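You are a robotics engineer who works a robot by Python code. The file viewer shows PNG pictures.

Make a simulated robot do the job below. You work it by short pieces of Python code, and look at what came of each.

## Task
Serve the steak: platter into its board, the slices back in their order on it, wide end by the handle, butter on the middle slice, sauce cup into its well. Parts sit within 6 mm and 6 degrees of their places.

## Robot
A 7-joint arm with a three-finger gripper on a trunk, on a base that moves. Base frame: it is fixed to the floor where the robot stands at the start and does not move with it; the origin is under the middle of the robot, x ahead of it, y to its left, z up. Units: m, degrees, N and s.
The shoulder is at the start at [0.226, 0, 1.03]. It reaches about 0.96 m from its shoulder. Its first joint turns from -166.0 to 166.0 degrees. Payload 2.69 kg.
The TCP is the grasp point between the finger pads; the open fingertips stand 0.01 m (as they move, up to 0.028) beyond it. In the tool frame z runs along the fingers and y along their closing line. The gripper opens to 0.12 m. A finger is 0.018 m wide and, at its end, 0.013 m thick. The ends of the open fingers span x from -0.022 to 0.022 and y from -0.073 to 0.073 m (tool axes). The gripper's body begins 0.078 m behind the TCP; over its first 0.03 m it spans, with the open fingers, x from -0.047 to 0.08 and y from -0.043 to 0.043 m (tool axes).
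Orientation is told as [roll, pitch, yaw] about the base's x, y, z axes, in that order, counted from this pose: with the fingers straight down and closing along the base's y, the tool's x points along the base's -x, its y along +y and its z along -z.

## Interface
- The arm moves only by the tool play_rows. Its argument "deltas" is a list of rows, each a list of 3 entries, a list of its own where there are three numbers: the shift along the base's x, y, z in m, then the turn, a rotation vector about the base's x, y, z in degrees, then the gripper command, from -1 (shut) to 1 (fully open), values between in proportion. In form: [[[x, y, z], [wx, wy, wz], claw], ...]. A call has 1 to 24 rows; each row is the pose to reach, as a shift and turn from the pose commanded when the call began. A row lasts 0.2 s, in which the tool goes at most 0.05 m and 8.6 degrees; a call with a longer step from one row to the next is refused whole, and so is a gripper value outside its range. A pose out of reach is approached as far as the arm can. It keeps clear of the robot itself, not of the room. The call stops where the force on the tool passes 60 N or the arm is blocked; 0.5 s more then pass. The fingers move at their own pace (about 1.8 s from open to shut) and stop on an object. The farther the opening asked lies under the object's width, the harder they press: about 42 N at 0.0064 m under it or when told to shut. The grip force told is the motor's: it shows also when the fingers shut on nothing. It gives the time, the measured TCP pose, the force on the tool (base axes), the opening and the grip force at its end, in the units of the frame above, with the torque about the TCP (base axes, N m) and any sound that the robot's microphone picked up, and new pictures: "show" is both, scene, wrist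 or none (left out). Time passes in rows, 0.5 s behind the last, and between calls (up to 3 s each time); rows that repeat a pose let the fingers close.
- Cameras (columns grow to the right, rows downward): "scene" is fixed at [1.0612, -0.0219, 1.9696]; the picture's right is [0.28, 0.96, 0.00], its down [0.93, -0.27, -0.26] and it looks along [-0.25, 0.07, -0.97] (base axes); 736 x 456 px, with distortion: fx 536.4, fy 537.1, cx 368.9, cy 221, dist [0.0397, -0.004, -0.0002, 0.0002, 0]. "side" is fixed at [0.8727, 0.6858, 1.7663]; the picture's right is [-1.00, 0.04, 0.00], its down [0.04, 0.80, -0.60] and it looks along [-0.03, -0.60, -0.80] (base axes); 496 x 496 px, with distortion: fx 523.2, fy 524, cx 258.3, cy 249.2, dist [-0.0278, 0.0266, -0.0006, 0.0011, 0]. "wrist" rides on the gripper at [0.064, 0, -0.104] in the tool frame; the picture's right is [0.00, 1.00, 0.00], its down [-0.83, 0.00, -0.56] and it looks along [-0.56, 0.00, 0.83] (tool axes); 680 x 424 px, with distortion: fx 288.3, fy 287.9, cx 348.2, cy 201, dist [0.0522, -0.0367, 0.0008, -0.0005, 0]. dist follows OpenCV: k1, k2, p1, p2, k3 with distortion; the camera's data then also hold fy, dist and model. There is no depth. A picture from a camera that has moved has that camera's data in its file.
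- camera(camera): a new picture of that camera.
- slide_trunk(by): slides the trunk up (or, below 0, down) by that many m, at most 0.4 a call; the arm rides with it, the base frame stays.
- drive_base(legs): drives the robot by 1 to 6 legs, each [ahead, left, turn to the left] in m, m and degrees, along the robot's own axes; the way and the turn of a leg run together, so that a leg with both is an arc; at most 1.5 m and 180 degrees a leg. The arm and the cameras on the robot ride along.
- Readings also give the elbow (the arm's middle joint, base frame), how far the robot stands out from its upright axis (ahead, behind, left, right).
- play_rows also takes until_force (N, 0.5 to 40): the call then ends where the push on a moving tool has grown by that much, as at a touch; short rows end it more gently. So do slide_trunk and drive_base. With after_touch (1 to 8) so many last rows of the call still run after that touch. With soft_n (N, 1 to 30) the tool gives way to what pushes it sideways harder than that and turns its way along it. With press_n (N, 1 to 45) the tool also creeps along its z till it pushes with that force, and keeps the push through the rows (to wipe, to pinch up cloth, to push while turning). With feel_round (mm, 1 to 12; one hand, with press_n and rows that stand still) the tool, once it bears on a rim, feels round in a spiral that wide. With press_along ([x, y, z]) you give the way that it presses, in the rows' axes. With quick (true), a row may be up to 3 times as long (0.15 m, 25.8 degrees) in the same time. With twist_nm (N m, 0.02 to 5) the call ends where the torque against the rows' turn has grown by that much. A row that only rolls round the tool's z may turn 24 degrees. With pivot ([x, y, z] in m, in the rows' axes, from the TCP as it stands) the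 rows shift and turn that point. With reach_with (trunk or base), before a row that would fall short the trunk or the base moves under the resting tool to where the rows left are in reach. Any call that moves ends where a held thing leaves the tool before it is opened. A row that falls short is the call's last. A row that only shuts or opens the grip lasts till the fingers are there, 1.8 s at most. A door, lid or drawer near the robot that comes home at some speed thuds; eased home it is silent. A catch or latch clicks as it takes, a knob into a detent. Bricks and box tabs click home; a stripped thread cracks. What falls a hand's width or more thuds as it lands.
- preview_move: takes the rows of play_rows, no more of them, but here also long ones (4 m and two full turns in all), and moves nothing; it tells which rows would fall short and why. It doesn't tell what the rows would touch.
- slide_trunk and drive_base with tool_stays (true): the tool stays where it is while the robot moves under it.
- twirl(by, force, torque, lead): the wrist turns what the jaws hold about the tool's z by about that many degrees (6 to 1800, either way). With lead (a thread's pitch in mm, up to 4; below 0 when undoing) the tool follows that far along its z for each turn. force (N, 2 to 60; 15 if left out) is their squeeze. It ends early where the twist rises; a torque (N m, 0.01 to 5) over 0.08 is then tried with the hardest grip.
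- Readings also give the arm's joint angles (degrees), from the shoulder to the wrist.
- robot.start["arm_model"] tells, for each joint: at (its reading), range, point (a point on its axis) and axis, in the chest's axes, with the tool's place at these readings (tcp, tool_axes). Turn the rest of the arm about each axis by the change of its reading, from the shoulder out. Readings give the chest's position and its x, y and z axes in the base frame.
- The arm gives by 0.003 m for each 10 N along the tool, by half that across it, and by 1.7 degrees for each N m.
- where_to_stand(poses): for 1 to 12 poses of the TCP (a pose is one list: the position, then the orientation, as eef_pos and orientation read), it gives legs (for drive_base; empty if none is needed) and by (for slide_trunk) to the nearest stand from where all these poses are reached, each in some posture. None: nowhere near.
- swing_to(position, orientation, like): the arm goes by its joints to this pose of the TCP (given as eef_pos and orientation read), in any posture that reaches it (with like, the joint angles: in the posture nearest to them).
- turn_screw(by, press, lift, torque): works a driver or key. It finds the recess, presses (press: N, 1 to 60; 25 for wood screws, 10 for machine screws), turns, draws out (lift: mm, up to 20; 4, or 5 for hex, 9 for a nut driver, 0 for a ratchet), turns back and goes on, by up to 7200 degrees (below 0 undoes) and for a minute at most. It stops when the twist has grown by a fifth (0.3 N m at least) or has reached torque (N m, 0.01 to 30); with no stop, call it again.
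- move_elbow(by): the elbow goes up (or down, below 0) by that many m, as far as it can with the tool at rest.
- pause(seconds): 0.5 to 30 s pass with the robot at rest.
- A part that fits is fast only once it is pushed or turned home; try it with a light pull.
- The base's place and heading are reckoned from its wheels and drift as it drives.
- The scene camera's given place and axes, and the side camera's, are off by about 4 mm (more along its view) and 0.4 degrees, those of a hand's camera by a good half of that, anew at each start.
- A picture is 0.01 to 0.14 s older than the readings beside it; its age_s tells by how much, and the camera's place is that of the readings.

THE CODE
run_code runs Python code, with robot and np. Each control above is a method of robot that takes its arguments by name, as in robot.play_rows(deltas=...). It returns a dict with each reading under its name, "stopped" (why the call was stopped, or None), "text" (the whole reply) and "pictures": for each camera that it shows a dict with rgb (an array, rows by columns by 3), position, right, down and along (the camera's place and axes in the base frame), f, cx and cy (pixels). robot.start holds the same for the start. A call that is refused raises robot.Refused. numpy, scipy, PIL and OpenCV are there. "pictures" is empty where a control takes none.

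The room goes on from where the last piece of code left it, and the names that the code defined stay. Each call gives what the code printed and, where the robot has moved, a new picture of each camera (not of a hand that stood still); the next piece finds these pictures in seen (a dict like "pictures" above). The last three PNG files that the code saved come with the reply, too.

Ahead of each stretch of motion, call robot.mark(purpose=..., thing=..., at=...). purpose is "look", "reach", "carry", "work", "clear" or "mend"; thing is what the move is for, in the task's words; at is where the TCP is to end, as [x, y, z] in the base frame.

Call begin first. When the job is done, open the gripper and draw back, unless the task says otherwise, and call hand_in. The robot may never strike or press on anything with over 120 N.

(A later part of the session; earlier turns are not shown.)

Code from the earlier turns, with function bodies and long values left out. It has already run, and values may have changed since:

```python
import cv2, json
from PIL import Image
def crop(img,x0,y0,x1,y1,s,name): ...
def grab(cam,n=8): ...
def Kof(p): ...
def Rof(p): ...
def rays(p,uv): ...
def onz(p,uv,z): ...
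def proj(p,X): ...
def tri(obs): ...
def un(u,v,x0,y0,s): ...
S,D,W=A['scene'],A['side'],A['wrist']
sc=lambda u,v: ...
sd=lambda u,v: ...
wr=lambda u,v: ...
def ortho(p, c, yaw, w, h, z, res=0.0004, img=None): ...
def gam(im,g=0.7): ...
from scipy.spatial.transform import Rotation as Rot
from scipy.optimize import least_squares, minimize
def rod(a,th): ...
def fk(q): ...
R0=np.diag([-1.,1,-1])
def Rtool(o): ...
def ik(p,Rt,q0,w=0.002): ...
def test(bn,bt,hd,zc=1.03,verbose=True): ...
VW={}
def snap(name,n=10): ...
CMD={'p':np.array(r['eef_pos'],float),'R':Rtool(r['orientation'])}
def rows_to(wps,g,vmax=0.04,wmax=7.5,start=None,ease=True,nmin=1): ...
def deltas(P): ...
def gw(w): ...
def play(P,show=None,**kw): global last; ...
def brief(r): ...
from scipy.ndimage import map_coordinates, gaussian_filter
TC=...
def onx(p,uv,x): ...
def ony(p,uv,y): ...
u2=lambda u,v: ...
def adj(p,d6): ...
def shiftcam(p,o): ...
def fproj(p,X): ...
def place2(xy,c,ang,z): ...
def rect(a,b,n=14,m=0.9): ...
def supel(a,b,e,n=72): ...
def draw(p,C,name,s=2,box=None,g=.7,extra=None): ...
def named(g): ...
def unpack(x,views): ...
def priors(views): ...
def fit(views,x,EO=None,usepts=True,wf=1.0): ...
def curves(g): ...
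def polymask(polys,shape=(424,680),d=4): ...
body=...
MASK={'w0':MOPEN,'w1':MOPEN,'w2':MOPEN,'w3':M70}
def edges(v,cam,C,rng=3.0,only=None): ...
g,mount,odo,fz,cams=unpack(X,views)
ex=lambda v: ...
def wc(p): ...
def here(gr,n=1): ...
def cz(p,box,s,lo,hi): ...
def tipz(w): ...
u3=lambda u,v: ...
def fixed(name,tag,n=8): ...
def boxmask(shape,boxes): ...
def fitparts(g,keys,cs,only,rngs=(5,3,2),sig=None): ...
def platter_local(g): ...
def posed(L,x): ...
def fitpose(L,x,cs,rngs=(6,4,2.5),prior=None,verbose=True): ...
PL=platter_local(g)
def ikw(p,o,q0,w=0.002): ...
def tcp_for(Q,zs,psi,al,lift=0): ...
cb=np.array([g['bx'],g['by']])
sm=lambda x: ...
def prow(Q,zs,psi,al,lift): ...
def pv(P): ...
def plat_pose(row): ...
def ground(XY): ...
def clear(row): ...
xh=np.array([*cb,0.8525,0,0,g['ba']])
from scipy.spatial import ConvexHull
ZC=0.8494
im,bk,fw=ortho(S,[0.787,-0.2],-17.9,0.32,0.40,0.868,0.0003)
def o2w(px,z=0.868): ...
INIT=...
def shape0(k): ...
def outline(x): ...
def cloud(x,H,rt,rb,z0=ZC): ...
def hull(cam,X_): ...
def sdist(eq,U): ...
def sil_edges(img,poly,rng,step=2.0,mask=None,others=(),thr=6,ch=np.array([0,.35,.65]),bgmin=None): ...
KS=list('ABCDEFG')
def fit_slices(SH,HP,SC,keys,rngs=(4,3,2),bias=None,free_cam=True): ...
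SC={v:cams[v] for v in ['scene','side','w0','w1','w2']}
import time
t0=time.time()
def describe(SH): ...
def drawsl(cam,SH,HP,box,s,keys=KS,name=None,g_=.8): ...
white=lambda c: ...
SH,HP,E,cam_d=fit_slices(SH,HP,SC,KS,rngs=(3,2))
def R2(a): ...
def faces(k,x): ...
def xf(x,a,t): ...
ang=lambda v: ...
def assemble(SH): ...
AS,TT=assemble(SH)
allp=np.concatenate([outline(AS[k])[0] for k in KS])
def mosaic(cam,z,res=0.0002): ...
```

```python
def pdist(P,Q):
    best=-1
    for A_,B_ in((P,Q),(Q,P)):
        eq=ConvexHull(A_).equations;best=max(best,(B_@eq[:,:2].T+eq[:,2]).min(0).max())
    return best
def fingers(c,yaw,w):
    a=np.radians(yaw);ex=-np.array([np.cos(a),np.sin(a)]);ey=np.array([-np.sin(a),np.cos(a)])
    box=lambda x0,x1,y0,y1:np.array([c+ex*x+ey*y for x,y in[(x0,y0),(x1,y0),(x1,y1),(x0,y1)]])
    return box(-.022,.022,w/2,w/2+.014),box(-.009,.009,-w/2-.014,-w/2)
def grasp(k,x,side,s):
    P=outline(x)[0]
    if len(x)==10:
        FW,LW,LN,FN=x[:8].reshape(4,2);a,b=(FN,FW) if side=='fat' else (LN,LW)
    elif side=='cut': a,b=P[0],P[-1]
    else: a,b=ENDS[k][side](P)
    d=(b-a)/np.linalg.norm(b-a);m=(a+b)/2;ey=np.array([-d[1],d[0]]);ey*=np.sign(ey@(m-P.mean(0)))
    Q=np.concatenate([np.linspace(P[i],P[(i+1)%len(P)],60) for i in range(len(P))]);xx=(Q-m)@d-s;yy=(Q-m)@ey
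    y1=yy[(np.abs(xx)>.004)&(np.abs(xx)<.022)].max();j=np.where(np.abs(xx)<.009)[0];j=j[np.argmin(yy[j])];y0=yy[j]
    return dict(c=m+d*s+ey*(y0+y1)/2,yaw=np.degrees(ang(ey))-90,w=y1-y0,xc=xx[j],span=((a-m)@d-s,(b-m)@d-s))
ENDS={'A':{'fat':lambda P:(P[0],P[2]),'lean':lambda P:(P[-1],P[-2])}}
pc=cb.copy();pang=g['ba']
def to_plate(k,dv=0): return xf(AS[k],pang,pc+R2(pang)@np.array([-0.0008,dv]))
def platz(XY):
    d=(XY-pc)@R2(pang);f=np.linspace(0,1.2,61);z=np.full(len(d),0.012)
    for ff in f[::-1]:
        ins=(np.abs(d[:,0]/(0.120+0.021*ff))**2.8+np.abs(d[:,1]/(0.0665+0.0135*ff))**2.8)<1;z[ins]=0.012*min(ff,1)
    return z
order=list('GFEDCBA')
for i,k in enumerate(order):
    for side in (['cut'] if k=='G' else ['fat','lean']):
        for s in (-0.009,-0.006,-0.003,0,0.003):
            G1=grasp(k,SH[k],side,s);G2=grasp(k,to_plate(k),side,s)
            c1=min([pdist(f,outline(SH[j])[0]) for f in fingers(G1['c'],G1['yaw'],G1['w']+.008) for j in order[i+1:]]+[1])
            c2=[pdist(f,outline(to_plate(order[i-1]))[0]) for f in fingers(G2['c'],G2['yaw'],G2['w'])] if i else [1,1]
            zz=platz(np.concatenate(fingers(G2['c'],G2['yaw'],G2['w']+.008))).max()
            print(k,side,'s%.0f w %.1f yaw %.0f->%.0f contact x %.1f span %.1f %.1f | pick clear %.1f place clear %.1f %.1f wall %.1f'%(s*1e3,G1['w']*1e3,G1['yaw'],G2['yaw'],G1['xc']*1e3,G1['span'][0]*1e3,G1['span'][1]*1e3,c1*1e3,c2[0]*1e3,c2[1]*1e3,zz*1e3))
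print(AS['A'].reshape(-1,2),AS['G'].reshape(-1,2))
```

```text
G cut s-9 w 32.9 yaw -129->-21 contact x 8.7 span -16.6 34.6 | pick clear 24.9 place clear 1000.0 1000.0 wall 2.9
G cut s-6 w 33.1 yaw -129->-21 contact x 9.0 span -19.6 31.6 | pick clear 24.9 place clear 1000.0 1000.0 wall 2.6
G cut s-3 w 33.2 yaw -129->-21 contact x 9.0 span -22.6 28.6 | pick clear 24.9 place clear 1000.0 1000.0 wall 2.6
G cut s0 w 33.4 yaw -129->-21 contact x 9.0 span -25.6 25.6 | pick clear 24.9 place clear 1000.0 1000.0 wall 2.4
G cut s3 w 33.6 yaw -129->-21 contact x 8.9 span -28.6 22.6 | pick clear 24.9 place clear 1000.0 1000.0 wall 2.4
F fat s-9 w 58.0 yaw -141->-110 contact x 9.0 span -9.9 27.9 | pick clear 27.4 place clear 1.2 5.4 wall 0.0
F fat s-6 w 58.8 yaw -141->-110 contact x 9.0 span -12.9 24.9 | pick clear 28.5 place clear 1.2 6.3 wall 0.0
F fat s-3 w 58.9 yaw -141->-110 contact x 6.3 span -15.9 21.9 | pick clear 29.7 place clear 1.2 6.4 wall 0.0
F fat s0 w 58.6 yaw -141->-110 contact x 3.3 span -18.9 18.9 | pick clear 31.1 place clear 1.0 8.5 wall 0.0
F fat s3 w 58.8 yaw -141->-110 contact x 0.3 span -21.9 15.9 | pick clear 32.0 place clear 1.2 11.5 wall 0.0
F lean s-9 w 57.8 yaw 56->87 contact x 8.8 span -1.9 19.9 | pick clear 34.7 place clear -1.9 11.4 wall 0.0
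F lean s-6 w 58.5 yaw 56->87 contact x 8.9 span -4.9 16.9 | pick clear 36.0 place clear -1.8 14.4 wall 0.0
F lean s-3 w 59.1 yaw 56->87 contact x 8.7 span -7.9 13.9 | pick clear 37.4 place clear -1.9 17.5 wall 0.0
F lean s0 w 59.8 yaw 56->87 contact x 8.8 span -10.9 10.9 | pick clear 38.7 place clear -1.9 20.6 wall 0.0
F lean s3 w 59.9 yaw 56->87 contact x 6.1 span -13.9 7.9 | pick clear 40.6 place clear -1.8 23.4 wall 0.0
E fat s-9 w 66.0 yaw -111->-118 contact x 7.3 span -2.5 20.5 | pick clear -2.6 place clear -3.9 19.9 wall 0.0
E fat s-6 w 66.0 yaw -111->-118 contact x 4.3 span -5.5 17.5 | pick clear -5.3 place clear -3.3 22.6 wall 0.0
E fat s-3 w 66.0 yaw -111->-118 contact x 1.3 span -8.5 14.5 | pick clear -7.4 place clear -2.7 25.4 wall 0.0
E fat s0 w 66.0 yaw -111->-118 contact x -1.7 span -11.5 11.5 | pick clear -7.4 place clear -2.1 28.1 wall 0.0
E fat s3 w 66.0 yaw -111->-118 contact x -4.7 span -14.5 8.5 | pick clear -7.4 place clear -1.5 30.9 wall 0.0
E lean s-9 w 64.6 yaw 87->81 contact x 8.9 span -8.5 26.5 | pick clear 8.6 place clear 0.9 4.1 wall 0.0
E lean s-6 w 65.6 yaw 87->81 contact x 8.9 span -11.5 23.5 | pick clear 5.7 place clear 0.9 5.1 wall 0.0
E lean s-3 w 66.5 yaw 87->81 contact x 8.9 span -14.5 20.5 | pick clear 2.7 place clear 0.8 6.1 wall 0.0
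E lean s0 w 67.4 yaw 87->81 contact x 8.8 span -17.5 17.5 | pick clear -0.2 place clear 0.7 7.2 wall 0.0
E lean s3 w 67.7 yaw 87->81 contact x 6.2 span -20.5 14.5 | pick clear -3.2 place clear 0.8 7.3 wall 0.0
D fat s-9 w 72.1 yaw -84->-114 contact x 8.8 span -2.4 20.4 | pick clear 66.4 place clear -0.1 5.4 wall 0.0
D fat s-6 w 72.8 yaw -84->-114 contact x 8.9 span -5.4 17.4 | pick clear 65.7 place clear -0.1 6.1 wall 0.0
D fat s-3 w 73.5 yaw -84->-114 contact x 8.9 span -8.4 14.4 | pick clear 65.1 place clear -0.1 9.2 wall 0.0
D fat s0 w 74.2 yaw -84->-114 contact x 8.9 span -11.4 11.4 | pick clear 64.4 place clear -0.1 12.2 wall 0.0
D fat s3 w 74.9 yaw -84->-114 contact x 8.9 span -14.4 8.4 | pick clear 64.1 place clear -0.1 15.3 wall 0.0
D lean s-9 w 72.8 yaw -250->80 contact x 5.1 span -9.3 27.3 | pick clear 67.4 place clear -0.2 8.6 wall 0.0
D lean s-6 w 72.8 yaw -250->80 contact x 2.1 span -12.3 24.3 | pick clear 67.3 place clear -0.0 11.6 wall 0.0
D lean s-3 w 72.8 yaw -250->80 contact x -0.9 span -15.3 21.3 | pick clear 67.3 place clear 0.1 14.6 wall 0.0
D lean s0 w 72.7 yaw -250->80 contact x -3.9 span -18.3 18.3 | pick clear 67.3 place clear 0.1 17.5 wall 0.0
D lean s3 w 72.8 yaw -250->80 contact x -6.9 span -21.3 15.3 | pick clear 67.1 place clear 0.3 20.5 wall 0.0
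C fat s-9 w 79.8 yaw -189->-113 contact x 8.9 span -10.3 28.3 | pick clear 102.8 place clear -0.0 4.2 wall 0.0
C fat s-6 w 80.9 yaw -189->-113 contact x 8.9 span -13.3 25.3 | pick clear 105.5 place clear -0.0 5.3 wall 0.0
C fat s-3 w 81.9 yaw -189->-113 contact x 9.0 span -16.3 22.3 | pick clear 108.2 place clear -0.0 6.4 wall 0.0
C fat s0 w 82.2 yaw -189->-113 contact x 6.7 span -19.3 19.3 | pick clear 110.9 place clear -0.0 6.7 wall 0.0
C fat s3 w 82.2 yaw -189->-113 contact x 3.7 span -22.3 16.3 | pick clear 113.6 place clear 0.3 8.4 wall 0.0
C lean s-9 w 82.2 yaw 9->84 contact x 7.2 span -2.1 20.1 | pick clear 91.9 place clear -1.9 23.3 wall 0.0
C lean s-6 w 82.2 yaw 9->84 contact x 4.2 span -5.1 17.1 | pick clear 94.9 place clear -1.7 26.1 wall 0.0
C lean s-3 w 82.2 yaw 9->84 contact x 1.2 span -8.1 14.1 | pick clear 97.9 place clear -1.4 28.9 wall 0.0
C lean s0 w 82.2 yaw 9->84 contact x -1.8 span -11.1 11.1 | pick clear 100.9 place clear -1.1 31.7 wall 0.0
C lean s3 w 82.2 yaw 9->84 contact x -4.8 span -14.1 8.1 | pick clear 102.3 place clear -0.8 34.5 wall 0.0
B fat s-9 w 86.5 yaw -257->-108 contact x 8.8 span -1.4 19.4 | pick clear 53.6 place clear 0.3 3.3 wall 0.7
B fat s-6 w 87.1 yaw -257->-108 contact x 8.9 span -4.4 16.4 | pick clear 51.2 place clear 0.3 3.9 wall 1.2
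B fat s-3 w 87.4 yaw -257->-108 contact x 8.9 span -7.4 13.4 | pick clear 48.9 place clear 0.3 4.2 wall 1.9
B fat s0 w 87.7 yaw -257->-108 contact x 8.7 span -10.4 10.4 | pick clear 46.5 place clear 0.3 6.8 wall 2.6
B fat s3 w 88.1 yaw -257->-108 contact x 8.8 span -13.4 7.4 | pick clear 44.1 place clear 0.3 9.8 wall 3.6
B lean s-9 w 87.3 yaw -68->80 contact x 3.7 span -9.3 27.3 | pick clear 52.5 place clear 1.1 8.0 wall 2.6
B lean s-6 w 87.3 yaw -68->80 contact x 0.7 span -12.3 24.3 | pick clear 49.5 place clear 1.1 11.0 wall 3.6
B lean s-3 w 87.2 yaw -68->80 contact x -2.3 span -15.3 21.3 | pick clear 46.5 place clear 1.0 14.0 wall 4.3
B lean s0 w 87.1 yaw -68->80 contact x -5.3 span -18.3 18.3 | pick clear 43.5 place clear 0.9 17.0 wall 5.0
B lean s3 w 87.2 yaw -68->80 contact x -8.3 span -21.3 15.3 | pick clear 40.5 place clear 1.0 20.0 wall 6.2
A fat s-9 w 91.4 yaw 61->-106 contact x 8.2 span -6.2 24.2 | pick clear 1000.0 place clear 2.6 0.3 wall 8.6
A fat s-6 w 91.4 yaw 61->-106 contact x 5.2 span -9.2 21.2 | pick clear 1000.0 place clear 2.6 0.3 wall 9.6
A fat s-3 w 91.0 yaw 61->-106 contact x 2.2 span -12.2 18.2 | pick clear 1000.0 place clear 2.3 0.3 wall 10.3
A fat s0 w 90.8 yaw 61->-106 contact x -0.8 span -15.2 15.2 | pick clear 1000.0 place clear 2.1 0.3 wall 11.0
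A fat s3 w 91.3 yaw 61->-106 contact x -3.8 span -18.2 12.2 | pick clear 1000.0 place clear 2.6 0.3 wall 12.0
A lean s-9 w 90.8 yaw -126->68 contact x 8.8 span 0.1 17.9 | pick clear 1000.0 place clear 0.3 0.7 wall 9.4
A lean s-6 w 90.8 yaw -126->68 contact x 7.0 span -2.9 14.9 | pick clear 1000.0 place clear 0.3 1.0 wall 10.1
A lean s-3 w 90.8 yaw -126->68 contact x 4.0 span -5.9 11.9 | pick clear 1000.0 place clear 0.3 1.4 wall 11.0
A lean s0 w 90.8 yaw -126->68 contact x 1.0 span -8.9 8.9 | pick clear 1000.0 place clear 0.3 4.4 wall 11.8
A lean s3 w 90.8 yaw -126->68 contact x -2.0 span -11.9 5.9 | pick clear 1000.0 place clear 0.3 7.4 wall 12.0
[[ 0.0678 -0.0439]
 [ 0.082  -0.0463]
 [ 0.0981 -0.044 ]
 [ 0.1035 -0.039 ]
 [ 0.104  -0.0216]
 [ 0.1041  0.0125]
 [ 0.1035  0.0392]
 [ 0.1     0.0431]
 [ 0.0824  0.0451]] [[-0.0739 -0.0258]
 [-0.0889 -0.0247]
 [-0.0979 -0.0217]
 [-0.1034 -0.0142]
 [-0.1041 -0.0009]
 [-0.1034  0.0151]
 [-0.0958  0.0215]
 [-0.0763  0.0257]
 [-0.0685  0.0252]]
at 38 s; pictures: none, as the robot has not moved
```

```python
def cmp(r): print('meas-cmd mm',np.round((np.array(r['eef_pos'])-CMD['p'])*1e3,1),'deg',np.round(np.degrees(Rot.from_matrix(Rtool(r['orientation'])@CMD['R'].T).as_rotvec()),2))
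def smooth_path(wps,g0,vmax=0.045,wmax=8.2,passes=2,sub=10):
    """polyline through wps with rounded corners and eased ends"""
    e0=Rot.from_matrix(CMD['R']@R0.T).as_euler('xyz',degrees=True);e0[2]+=360*np.round((CMD['yaw']-e0[2])/360)
    K=[np.r_[CMD['p'],e0,g0]]
    for w in wps:
        o=w[1];o=[0,0,o] if np.isscalar(o) else o
        K.append(np.r_[w[0],o,w[2] if len(w)>2 and w[2] is not None else K[-1][6]])
    K=np.array(K,float);v=np.array([w[3] if len(w)>3 else vmax for w in wps])
    seg=np.maximum(np.maximum(np.linalg.norm(np.diff(K[:,:3],axis=0),axis=1)/v,np.linalg.norm(np.diff(K[:,3:6],axis=0),axis=1)/wmax),1e-3)
    s=np.r_[0,np.cumsum(seg)];T=s[-1];wdt=1.2
    n=int(np.ceil(T+wdt));sc=T/(n-wdt);out=[]
    for i in range(1,n+1):
        u=(i-np.linspace(0,wdt,13))*sc;out.append([np.interp(u,s,K[:,j]).mean() for j in range(7)])
    return np.array(out)
def playlong(P,**kw):
    while len(P)>24:
        h=len(P)//2;r=play(P[:h]);assert r['stopped'] is None,r['text'];P=P[h:]
    return play(P,**kw)
GR={'G':('cut',0.0)}
Gg=grasp('G',SH['G'],'cut',0);print(Gg)
p0=CMD['p'].copy();y0=CMD['yaw']
robot.mark(purpose='clear',thing='platter',at=[float(p0[0]),float(p0[1]),0.925])
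r=play(np.array([[*p0[:2],p0[2]+0.001,0,0,y0,gw(0.09)],[*p0[:2],p0[2]+0.001,0,0,y0,gw(0.09)],[*p0[:2],0.908,0,0,y0,gw(0.09)],[*p0[:2],0.925,0,0,y0,gw(0.09)]]));brief(r);cmp(r)
W16=snap('w16',10)
ZH=0.927
robot.mark(purpose='reach',thing='narrow end slice',at=[*map(float,Gg['c']),0.883])
P=smooth_path([([*(p0[:2]*.7+.3*Gg['c']),0.945],y0*.7+.3*Gg['yaw'],gw(0.075)),([*(p0[:2]*.2+.8*Gg['c']),0.945],y0*.2+.8*Gg['yaw'],gw(0.052)),([*Gg['c'],ZH],Gg['yaw'])],gw(0.09))
t_=pv(P);print(len(P),t_);assert t_.startswith('every')
r=play(P);brief(r);cmp(r)
WG=snap('wG0',12);drawsl(wc(WG),SH,HP,(0,0,680,424),2,keys=['G','D','E','F'],name='a.png');
```

```text
{'c': array([ 0.7872, -0.1031]), 'yaw': np.float64(-128.93333219408683), 'w': np.float64(0.033427052483783914), 'xc': np.float64(0.008956752720221582), 'span': (np.float64(-0.02564603436593319), np.float64(0.02564603436593319))}
t 39.3 pos [0.8555, 0.3865, 0.9243] ori [0.1, -0.1, -15.7] F [0.3, -0.1, 0.0] T [0.01, 0.04, -0.01] w 0.0897 gf 0.0 q [-108.9, 98.9, 73.1, 120.6, -106.3, -99.6, -16.6] elbow [0.5388, 0.5455, 1.0884] trunk [-0.602, 0.011] stop None
["joints allow a turn about the tool's z of: [190.0, -90.0]"]
meas-cmd mm [-0.5 -0.4 -0.7] deg [ 0.07 -0.12 -0.23]
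16 every row is in reach
t 43.2 pos [0.7878, -0.104, 0.9275] ori [-0.1, 0.1, -129.0] F [0.4, 0.9, -0.1] T [0.01, 0.01, -0.04] w 0.0523 gf 0.0 q [-33.5, 106.8, 77.8, 118.7, -110.7, -92.4, 23.9] elbow [0.8504, 0.2535, 1.1369] trunk [-0.602, 0.011] stop None
["joints allow a turn about the tool's z of: [150.0, -200.0]"]
meas-cmd mm [ 0.6 -0.9  0.5] deg [ 0.14  0.01 -0.07]
at 43 s; pictures: scene, wrist, side, a.png
```

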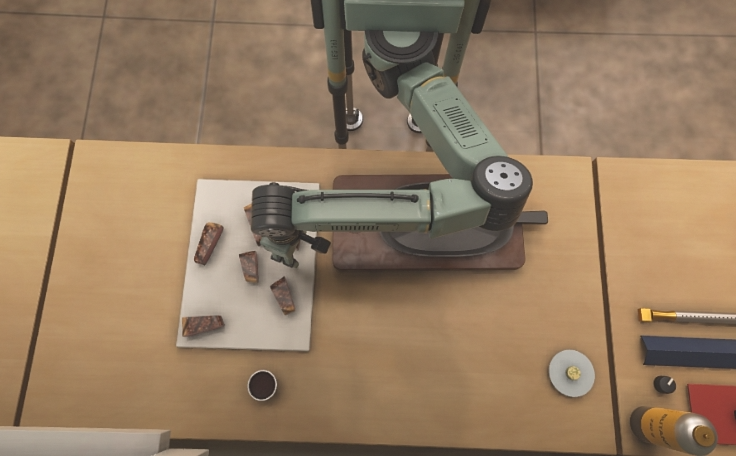

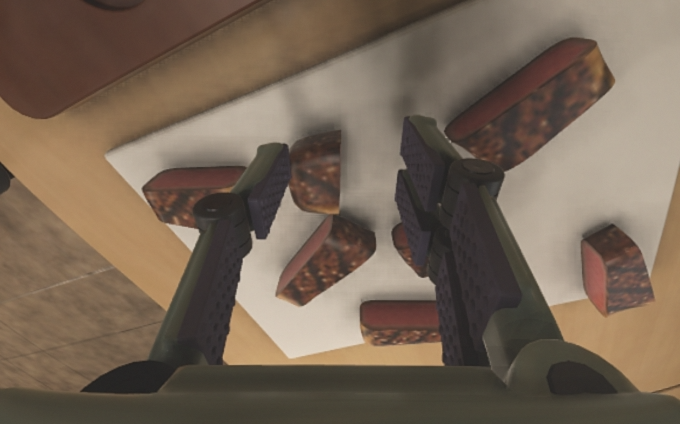

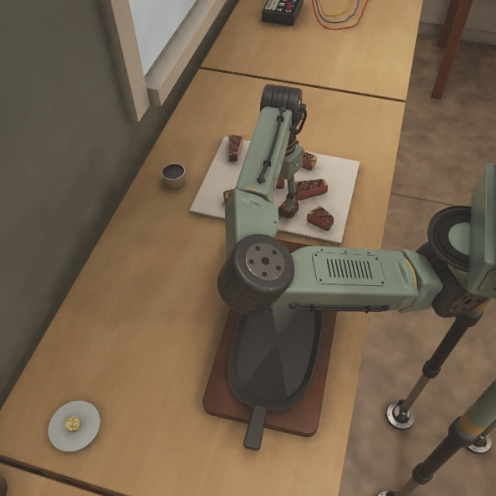

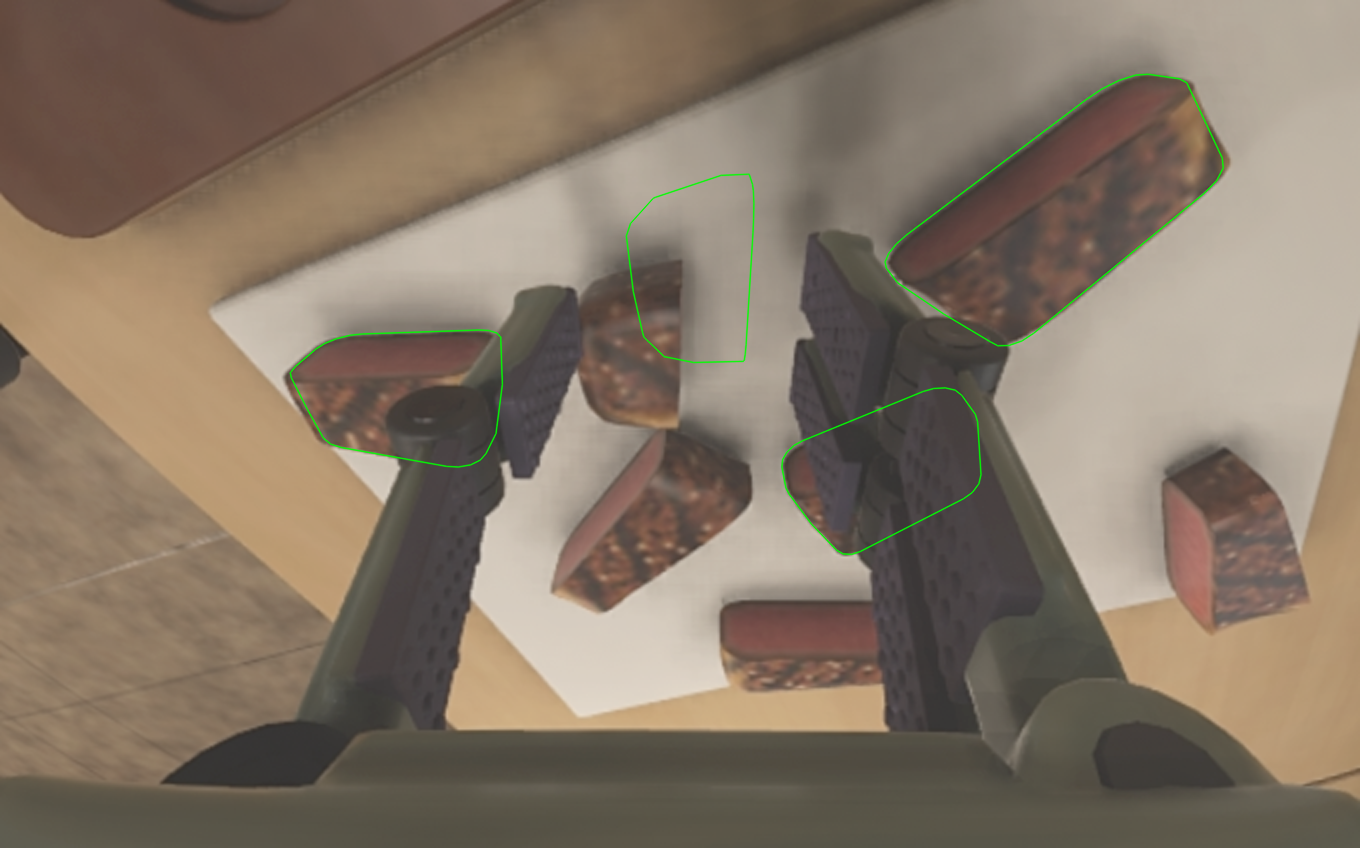

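```python
def finger_mask(w):
    """mask of the gripper in the hand picture, from the polygons seen at 70 mm, moved with the opening"""
    tc=adj(TC,mount);polys=[body];zt=tipz(w);y=w/2
    def H_(pts):
        uv=fproj(tc,np.array(pts));return (uv[ConvexHull(uv).vertices]*2).tolist()
    for sg,xs in((-1,[(-.0095,.0095)]),(1,[(.0035,.0225),(-.0225,-.0035)])):
        for x0,x1 in xs:
            polys.append(H_([[x,sg*yy,z] for x in(x0,x1) for yy in(y,y+.014) for z in(zt,zt-.05)]))
            polys.append(H_([[x,sg*(y+.0125)+.011*np.cos(a),zt-.052+.011*np.sin(a)] for x in(x0-.002,x1+.002) for a in np.linspace(0,6.28,12)]+[[x,sg*yy,-.085] for x in(x0-.002,x1+.002) for yy in(.016,.04)]))
    return polymask(polys,d=3)
def rigid(x,d):
    c=outline(x)[0].mean(0);return xf(x,d[2],c+d[:2]-R2(d[2])@c)
def sil_any(img,poly,rng,step=2.0,mask=None,others=(),thr=4,ch=None):
    if ch is not None: return sil_edges(img,poly,rng,step,mask,others,thr,np.array(ch))
    return sil_edges(img,poly,rng,step,mask,others,thr)
def fit_rigid(x,views_,z0=ZC,rngs=(6,3,2),ch=None,others=None,free_z=False,bias=-0.0003,verbose=True):
    """views_: list of (cam, mask)"""
    d=np.zeros(4)
    for rng in rngs:
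        E=[]
        for cam,m in views_:
            img=gaussian_filter(cam['f32'],(.5,.5,0));P=hull(cam,cloud(rigid(x,d),*HP,z0+d[3]))[0]
            ot=[hull(cam,o)[1] for o in (others or [])]
            E.append(sil_any(img,P,rng if cam['f']<400 else min(rng,3),2.0 if cam['f']<400 else 1.2,m,ot,ch=ch))
        def f(d):
            cl=cloud(rigid(x,d),*HP,z0+d[3]);res=[]
            for (cam,m),U in zip(views_,E):
                pxm=cam['f']/np.linalg.norm(cl.mean(0)-cam['position'])
                if len(U):res.append((sdist(hull(cam,cl)[1],U)-bias*pxm)/0.6)
            return np.concatenate(res+[d/[.02,.02,.3,.003 if free_z else 1e-5]])
        s=least_squares(f,d,x_scale=[.001,.001,.02,.001],loss='soft_l1');d=s.x
    if verbose:print('shift mm',np.round(d[[0,1,3]]*1e3,1),'deg',round(np.degrees(d[2]),1),'n',[len(U) for U in E],'rms px',round(np.sqrt(np.mean(s.fun[:-4]**2))*.6,2))
    return rigid(x,d),d,E
def show_fit(cam,shapes,E=None,box=(190,60,510,280),s=4,z0=ZC,name='a.png',g_=.7,mask=None):
    im=draw(cam,{},None,s,box,g=g_,extra=E)
    for x in shapes:
        P=hull(cam,x if x.ndim==2 else cloud(x,*HP,z0))[0];cv2.polylines(im,[np.round(((P-box[:2]+.5)*s-.5)*8).astype(np.int32)],True,(0,255,0),1,cv2.LINE_AA,3)
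    if mask is not None:
        for c in cv2.findContours(mask.astype(np.uint8),cv2.RETR_LIST,cv2.CHAIN_APPROX_NONE)[0]:cv2.polylines(im,[((c[:,0]-box[:2])*s).astype(np.int32)],True,(0,160,255),1)
    if name:Image.fromarray(im).save(name)
    return im
cG=wc(WG);mG=finger_mask(0.0523)
a_=onz(cG,u2(745,360),0.875);b_=onz(cG,u2(679,427),0.875);print(b_-a_)
x=rigid(SH['G'],np.r_[(b_-a_)[:2],0])
oth=[cloud(SH[j],*HP) for j in 'BEF']
xG,d,E=fit_rigid(x,[(cG,mG)],others=oth)
show_fit(cG,[xG]+[SH[j] for j in 'ABCDEF'],E[0],box=(100,20,680,360),s=2.5,mask=mG)
print(grasp('G',xG,'cut',0),[ (j,round(pdist(outline(xG)[0],outline(SH[j])[0]),4)) for j in 'BEF'])
s8=fixed('scene','s8');d8=fixed('side','d8')
C_={'p':posed(PL,xh)['rim'],'b':curves(g)['board'],'c':curves(g)['cut']}
draw(d8,C_,'b.png',3,(160,110,380,460));
```

```text
[-0.0317 -0.0069  0.    ]
shift mm [ 1.2 -0.2  0. ] deg -1.4 n [84] rms px 0.36
{'c': array([ 0.7567, -0.1102]), 'yaw': np.float64(-130.3760751437678), 'w': np.float64(0.033427052483783894), 'xc': np.float64(0.00895675272022158), 'span': (np.float64(-0.0256460343659332), np.float64(0.0256460343659332))} [('B', np.float64(0.011)), ('E', np.float64(0.0433)), ('F', np.float64(0.0264))]
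at 43 s; pictures: a.png, b.png
```

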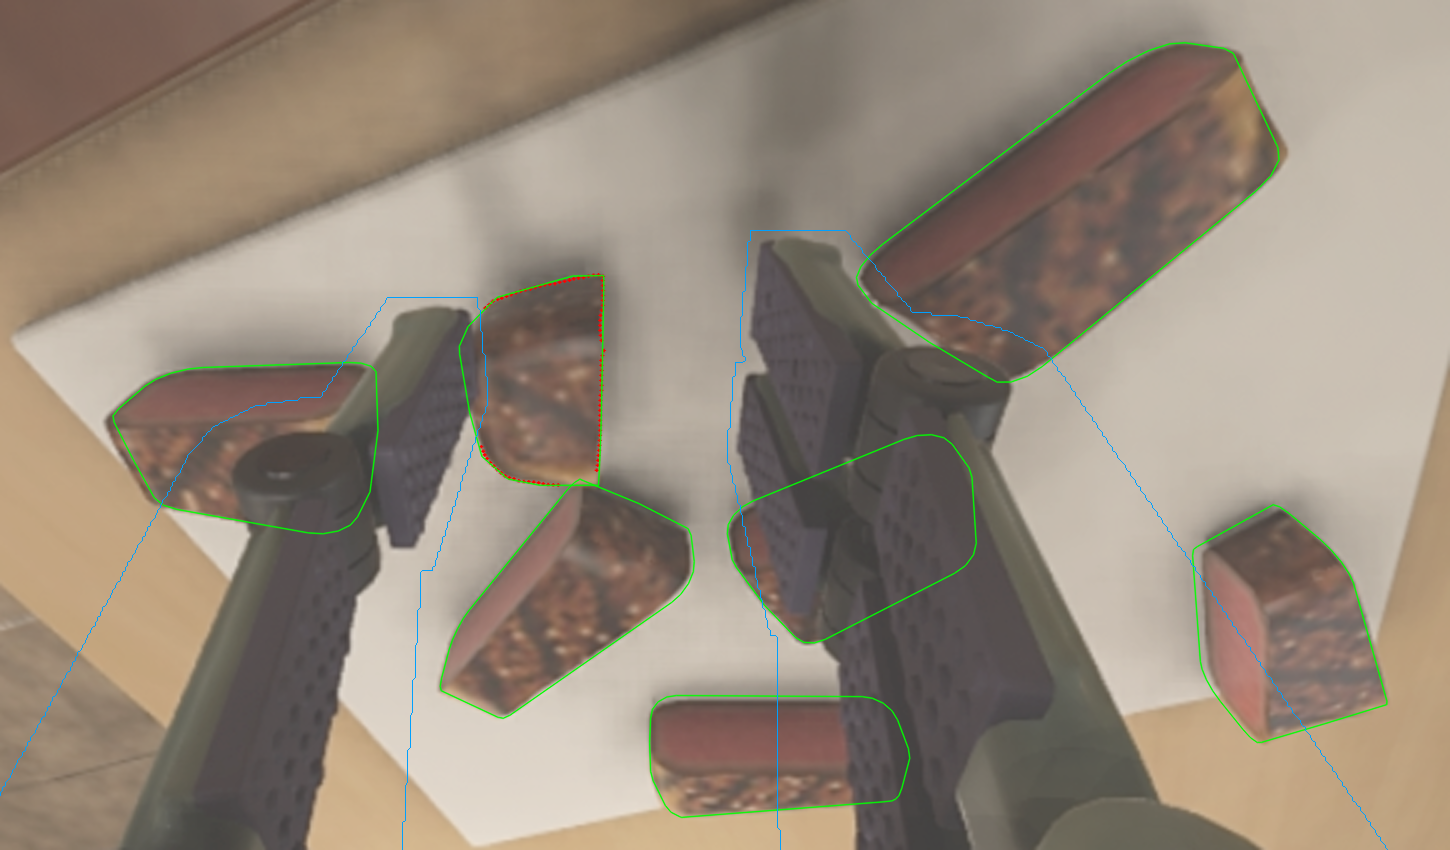

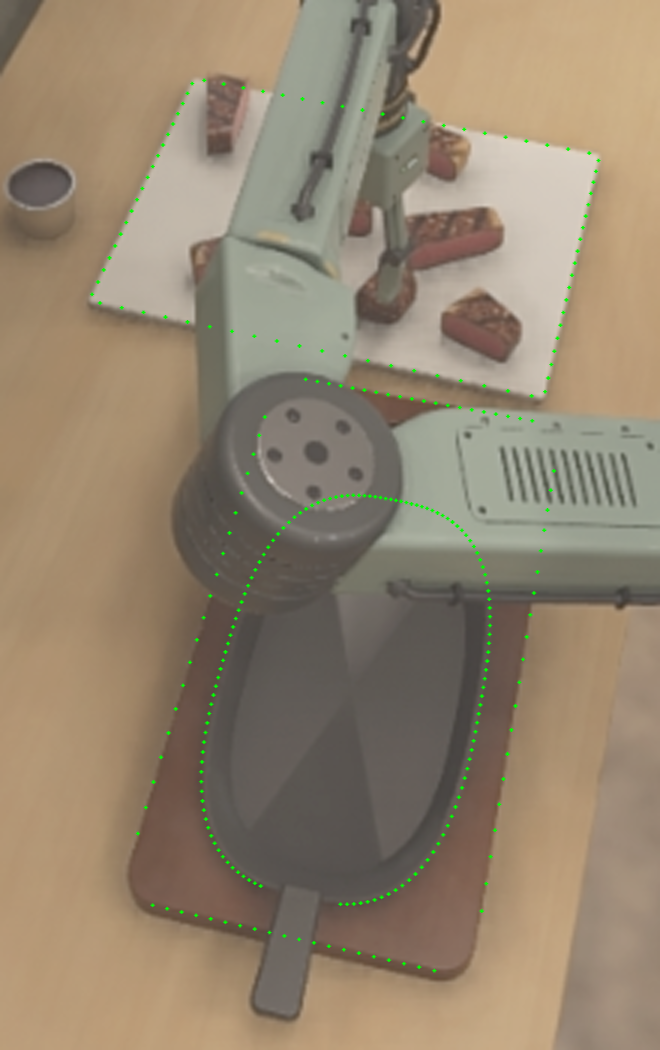

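```python
def finger_mask(w,d=3):
    tc=adj(TC,mount);polys=[body];zt=tipz(w)-.001;y=w/2
    def H_(pts):
        uv=fproj(tc,np.array(pts));return (uv[ConvexHull(uv).vertices]*2).tolist()
    for sg,xs in((-1,[(-.009,.009)]),(1,[(.004,.022),(-.022,-.004)])):
        for x0,x1 in xs:
            polys.append(H_([[x,sg*yy,z] for x in(x0,x1) for yy in(y,y+.013) for z in(zt,zt-.047)]))
            polys.append(H_([[x,sg*(y+.0125)+.009*np.cos(a),zt-.052+.009*np.sin(a)] for x in(x0-.002,x1+.002) for a in np.linspace(0,6.28,12)]+[[x,sg*yy,-.078] for x in(x0,x1) for yy in(.023,.036)]))
    return polymask(polys,d=d)
CUR=dict(SH);CUR['G']=xG
Gg=grasp('G',xG,'cut',0)
print([(j,round(min(pdist(f,outline(CUR[j])[0]) for f in fingers(Gg['c'],Gg['yaw'],0.044)),4)) for j in 'BEF'])
zg=ZC+0.006+0.028
robot.mark(purpose='reach',thing='narrow end slice',at=[*map(float,Gg['c']),zg])
P=smooth_path([([*Gg['c'],0.917],Gg['yaw'],gw(0.044),0.02),([*Gg['c'],zg],Gg['yaw'],None,0.015)],gw(0.052))
P=np.r_[P,[np.r_[P[-1,:6],gw(0.044)]],[np.r_[P[-1,:6],gw(0.030)]],[np.r_[P[-1,:6],gw(0.030)]]]
print(P[:,:3])
r=play(P);brief(r);cmp(r)
WG1=snap('wG1',12);m=finger_mask(r['grip_width'])
xG1,d,E=fit_rigid(xG,[(wc(WG1),m)],others=oth)
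show_fit(wc(WG1),[xG1],E[0],mask=m);
```

```text
[('B', np.float64(0.0175)), ('E', np.float64(0.0366)), ('F', np.float64(0.0064))]
[[ 0.7808 -0.1046  0.9249]
 [ 0.7661 -0.108   0.9201]
 [ 0.7571 -0.1101  0.9123]
 [ 0.7567 -0.1102  0.9004]
 [ 0.7567 -0.1102  0.8885]
 [ 0.7567 -0.1102  0.8834]
 [ 0.7567 -0.1102  0.8834]
 [ 0.7567 -0.1102  0.8834]
 [ 0.7567 -0.1102  0.8834]]
t 45.8 pos [0.7564, -0.1092, 0.8818] ori [-0.2, 0.0, -130.5] F [0.0, -0.4, -0.8] T [0.0, -0.05, -0.01] w 0.0328 gf 12.1 q [-31.1, 105.1, 82.7, 124.1, -106.7, -87.5, 19.1] elbow [0.8579, 0.2369, 1.1252] trunk [-0.602, 0.011] stop None
['mean force: [0.07, 0.01, -0.19]', "joints allow a turn about the tool's z of: [150.0, -190.0]"]
meas-cmd mm [-0.3  1.  -1.6] deg [ 0.13  0.15 -0.12]
shift mm [-1.2  1.5 -0. ] deg -0.3 n [67] rms px 0.48
at 46 s; pictures: scene, wrist, side, a.png
```

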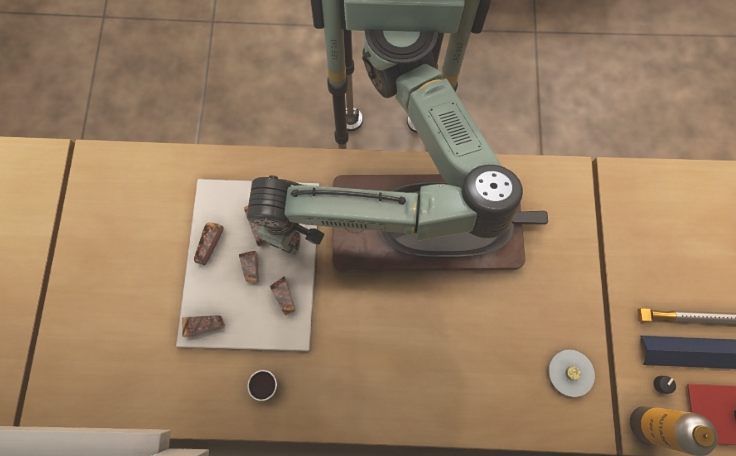

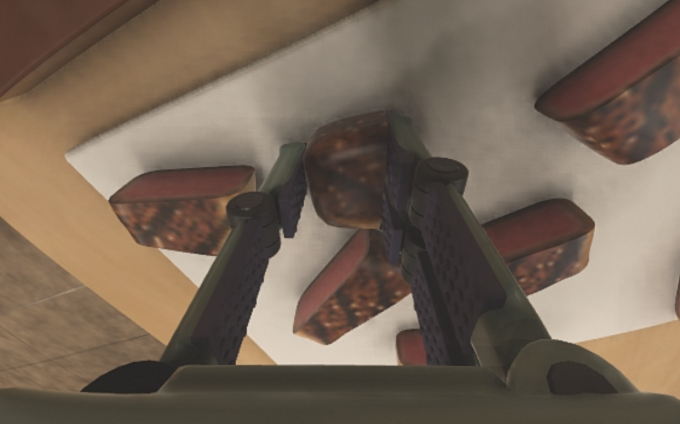

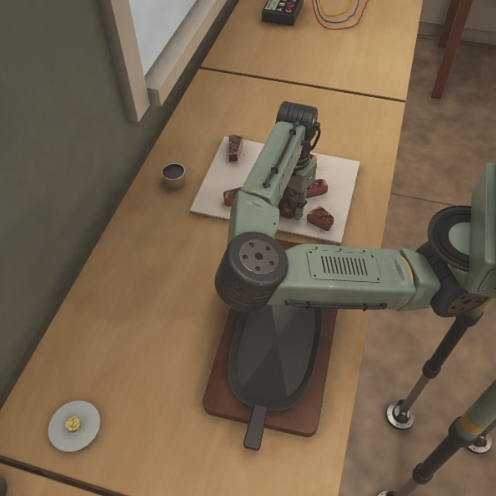

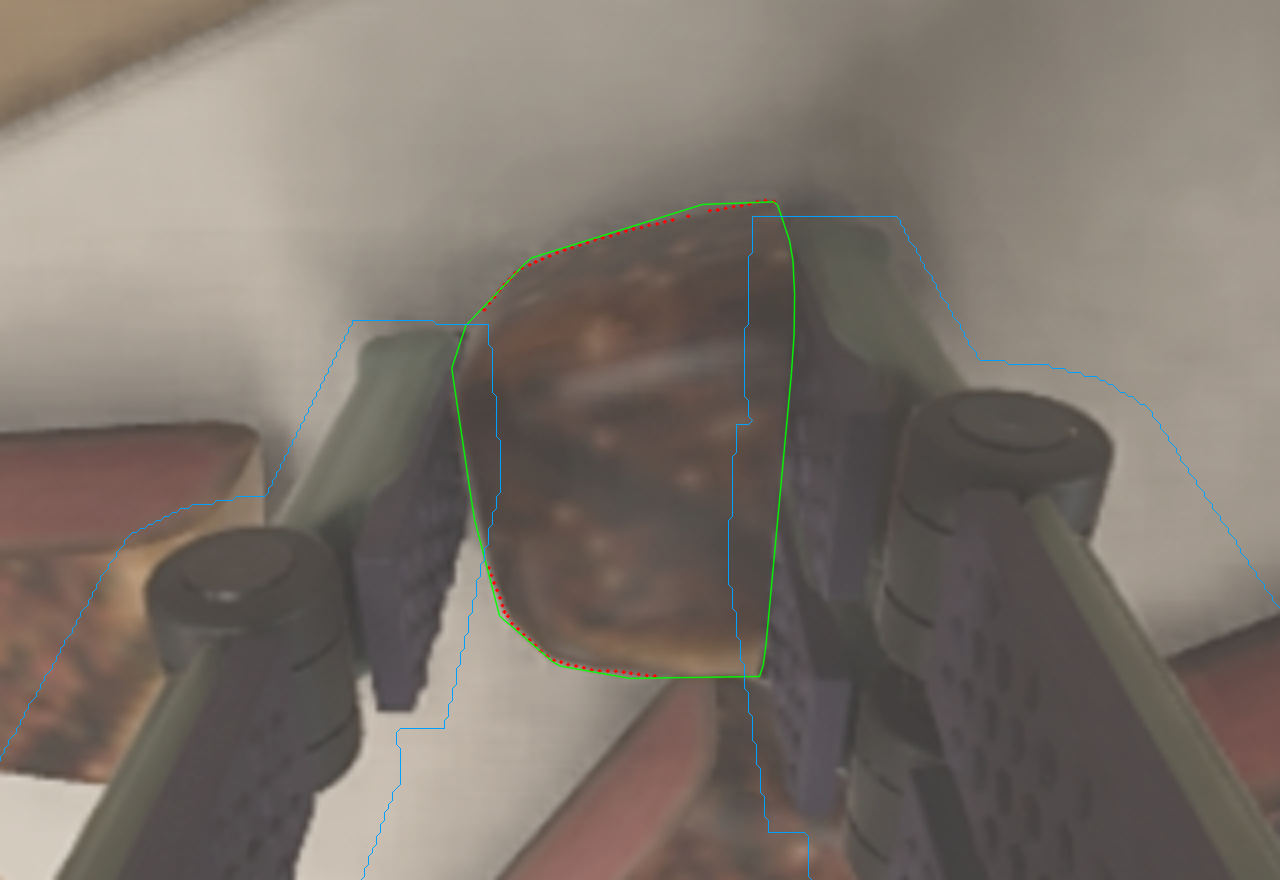

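```python
def toolpose(raw):
    Rt=Rof(raw).T@Rof(TC);return np.array(raw['position'])-Rt@TC['position'],Rt
def yaw_of(Rt): return np.degrees(np.arctan2(-Rt[0,1],Rt[1,1]))
def rel2(xa,xb):
    n=8 if len(xa)==10 else len(xa);A_=xa[:n].reshape(-1,2);B_=xb[:n].reshape(-1,2);a=A_-A_.mean(0);b=B_-B_.mean(0)
    th=np.arctan2((a[:,0]*b[:,1]-a[:,1]*b[:,0]).sum(),(a*b).sum());return th,B_.mean(0)-R2(th)@A_.mean(0)
def place_for(xnow,raw,xgoal,near):
    p,Rt=toolpose(raw);th,t=rel2(xnow,xgoal);y=yaw_of(Rt)+np.degrees(th);y+=360*np.round((near-y)/360)
    return R2(th)@p[:2]+t,y
print(toolpose(WG1)[0])
ZF=0.8575
cP,yP=place_for(xG1,WG1,to_plate('G'),-21);print(cP,yP)
zgrip=zg-ZC
def carry_path(c1,y1,z1,gr,zc=0.932):
    p0=CMD['p'];y0=CMD['yaw'];L=np.linalg.norm(c1-p0[:2]);f=0.03/L
    return smooth_path([([*p0[:2],zc-0.012],y0,gr,0.022),([*(p0[:2]+(c1-p0[:2])*f),zc],y0+(y1-y0)*f*.7),([*(c1-(c1-p0[:2])*f),zc],y1-(y1-y0)*f*.7),([*c1,z1],y1,None,0.03)],gr)
robot.mark(purpose='carry',thing='narrow end slice',at=[*map(float,cP),ZF+zgrip])
P=carry_path(cP,yP,ZF+zgrip+0.018,gw(0.030))
t_=pv(P);print(len(P),t_);assert t_.startswith('every')
r=play(P);brief(r);cmp(r)
WG2=snap('wG2',12);c=wc(WG2)
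th,t=rel2(xG1,xG1)
def moved(x,raw0,raw1):
    p0,R0_=toolpose(raw0);p1,R1_=toolpose(raw1);a=np.radians(yaw_of(R1_)-yaw_of(R0_));return xf(x,a,p1[:2]-R2(a)@p0[:2]),p1[2]-p0[2]
xn,dz=moved(xG1,WG1,WG2)
im=draw(c,{'p':posed(PL,xh)['rim'],'b':curves(g)['board'],'w':curves(g)['well']},None,2,g=.55)
Pp=hull(c,cloud(xn,*HP,ZC+dz))[0];cv2.polylines(im,[np.round((Pp+.5)*2-.5).astype(np.int32)],True,(0,255,0),1,cv2.LINE_AA);Image.fromarray(im).save('a.png')
```

```text
[ 0.7553 -0.1093  0.881 ]
[0.7836 0.1313] -21.270944480659068
17 every row is in reach
t 49.6 pos [0.7847, 0.1323, 0.9079] ori [0.1, 0.5, -21.6] F [0.5, -0.4, -0.5] T [0.0, -0.01, -0.01] w 0.0328 gf 12.1 q [-80.9, 106.6, 71.3, 141.3, -115.1, -88.4, -59.1] elbow [0.695, 0.4803, 1.1401] trunk [-0.602, 0.011] stop None
["joints allow a turn about the tool's z of: [240.0, -30.0]"]
meas-cmd mm [ 1.1  1.  -1.6] deg [ 0.28  0.43 -0.33]
at 50 s; pictures: scene, wrist, side, a.png
```

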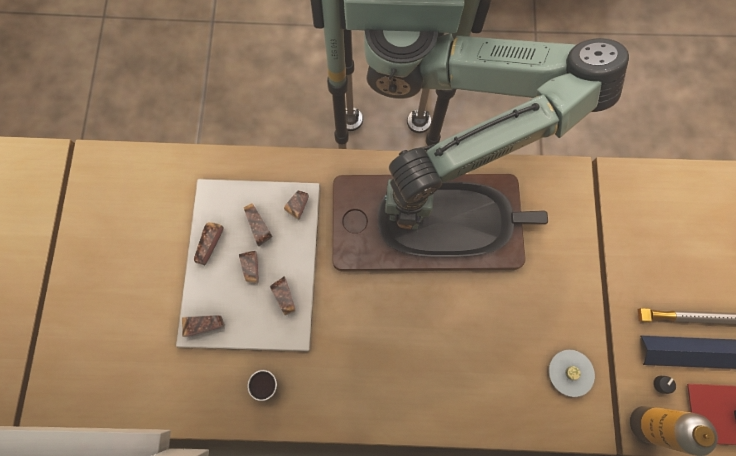

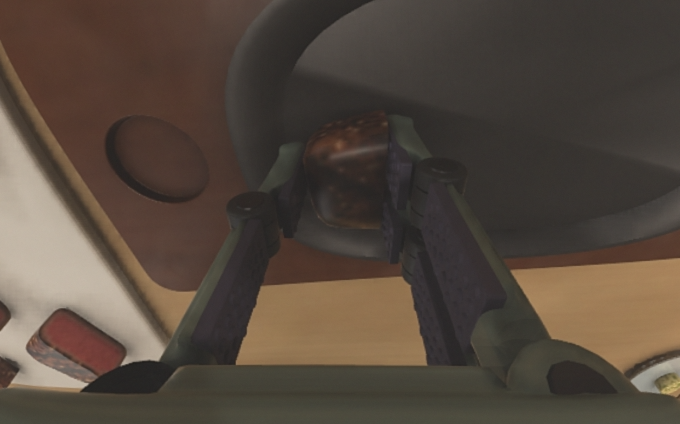

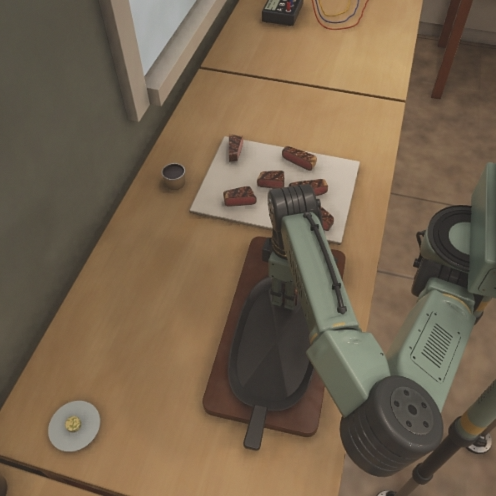

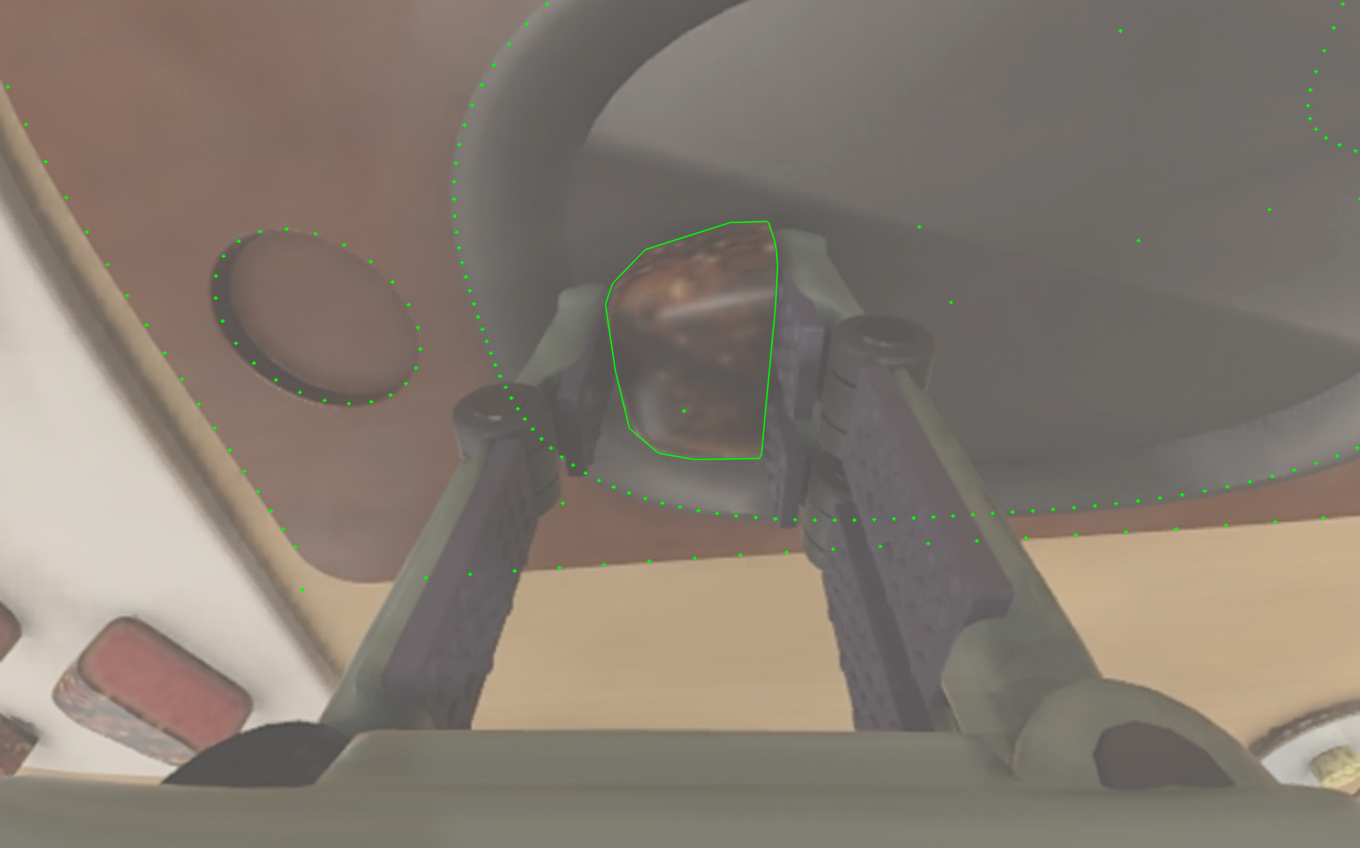

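```python
def corr(xn,raw,xgoal):
    p,Rt=toolpose(raw);c1,y1=place_for(xn,raw,xgoal,CMD['yaw']);dy=(y1-yaw_of(Rt)+180)%360-180
    print('correction mm',np.round((c1-p[:2])*1e3,1),'deg',round(dy,2));return CMD['p'][:2]+c1-p[:2],CMD['yaw']+dy
c1,y1=corr(xn,WG2,to_plate('G'))
z1=ZF+zgrip
zs=z1+np.array([0.013,0.008,0.0045,0.0025,0.001,0,-0.001,-0.002,-0.003,-0.004,-0.005])
P=np.array([[*c1,z,0,0,y1,gw(0.030)] for z in zs])
r=play(P,until_force=2.0);brief(r);print(z1,r['eef_pos'][2]-z1)
WG3=snap('wG3',8);print(toolpose(WG3)[0])
```

```text
correction mm [-0.7 -0.2] deg 0.21
STOPPED stopped in row 8: the force on the tool changed by as much as was asked; the commanded pose now lies on the row's line, as far along as the tool got
t 51.8 pos [0.7824, 0.1311, 0.8906] ori [0.2, 0.3, -21.0] F [-0.2, -0.6, 0.3] T [-0.07, 0.01, -0.01] w 0.0328 gf 12.3 q [-80.5, 105.8, 74.0, 142.6, -112.3, -87.0, -60.5] elbow [0.6974, 0.4821, 1.1329] trunk [-0.603, 0.01] stop stopped in row 8: the force on the tool changed by as much as was asked; the commanded pose now lies on the row's line, as far along as the tool got
["joints allow a turn about the tool's z of: [240.0, -40.0]", "stopped in row 8: the force on the tool changed by as much as was asked; the commanded pose now lies on the row's line, as far along as the tool got"]
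0.8915000000000001 -0.0009000000000001229
[0.7841 0.131  0.8911]
at 52 s; pictures: scene, wrist, side
```

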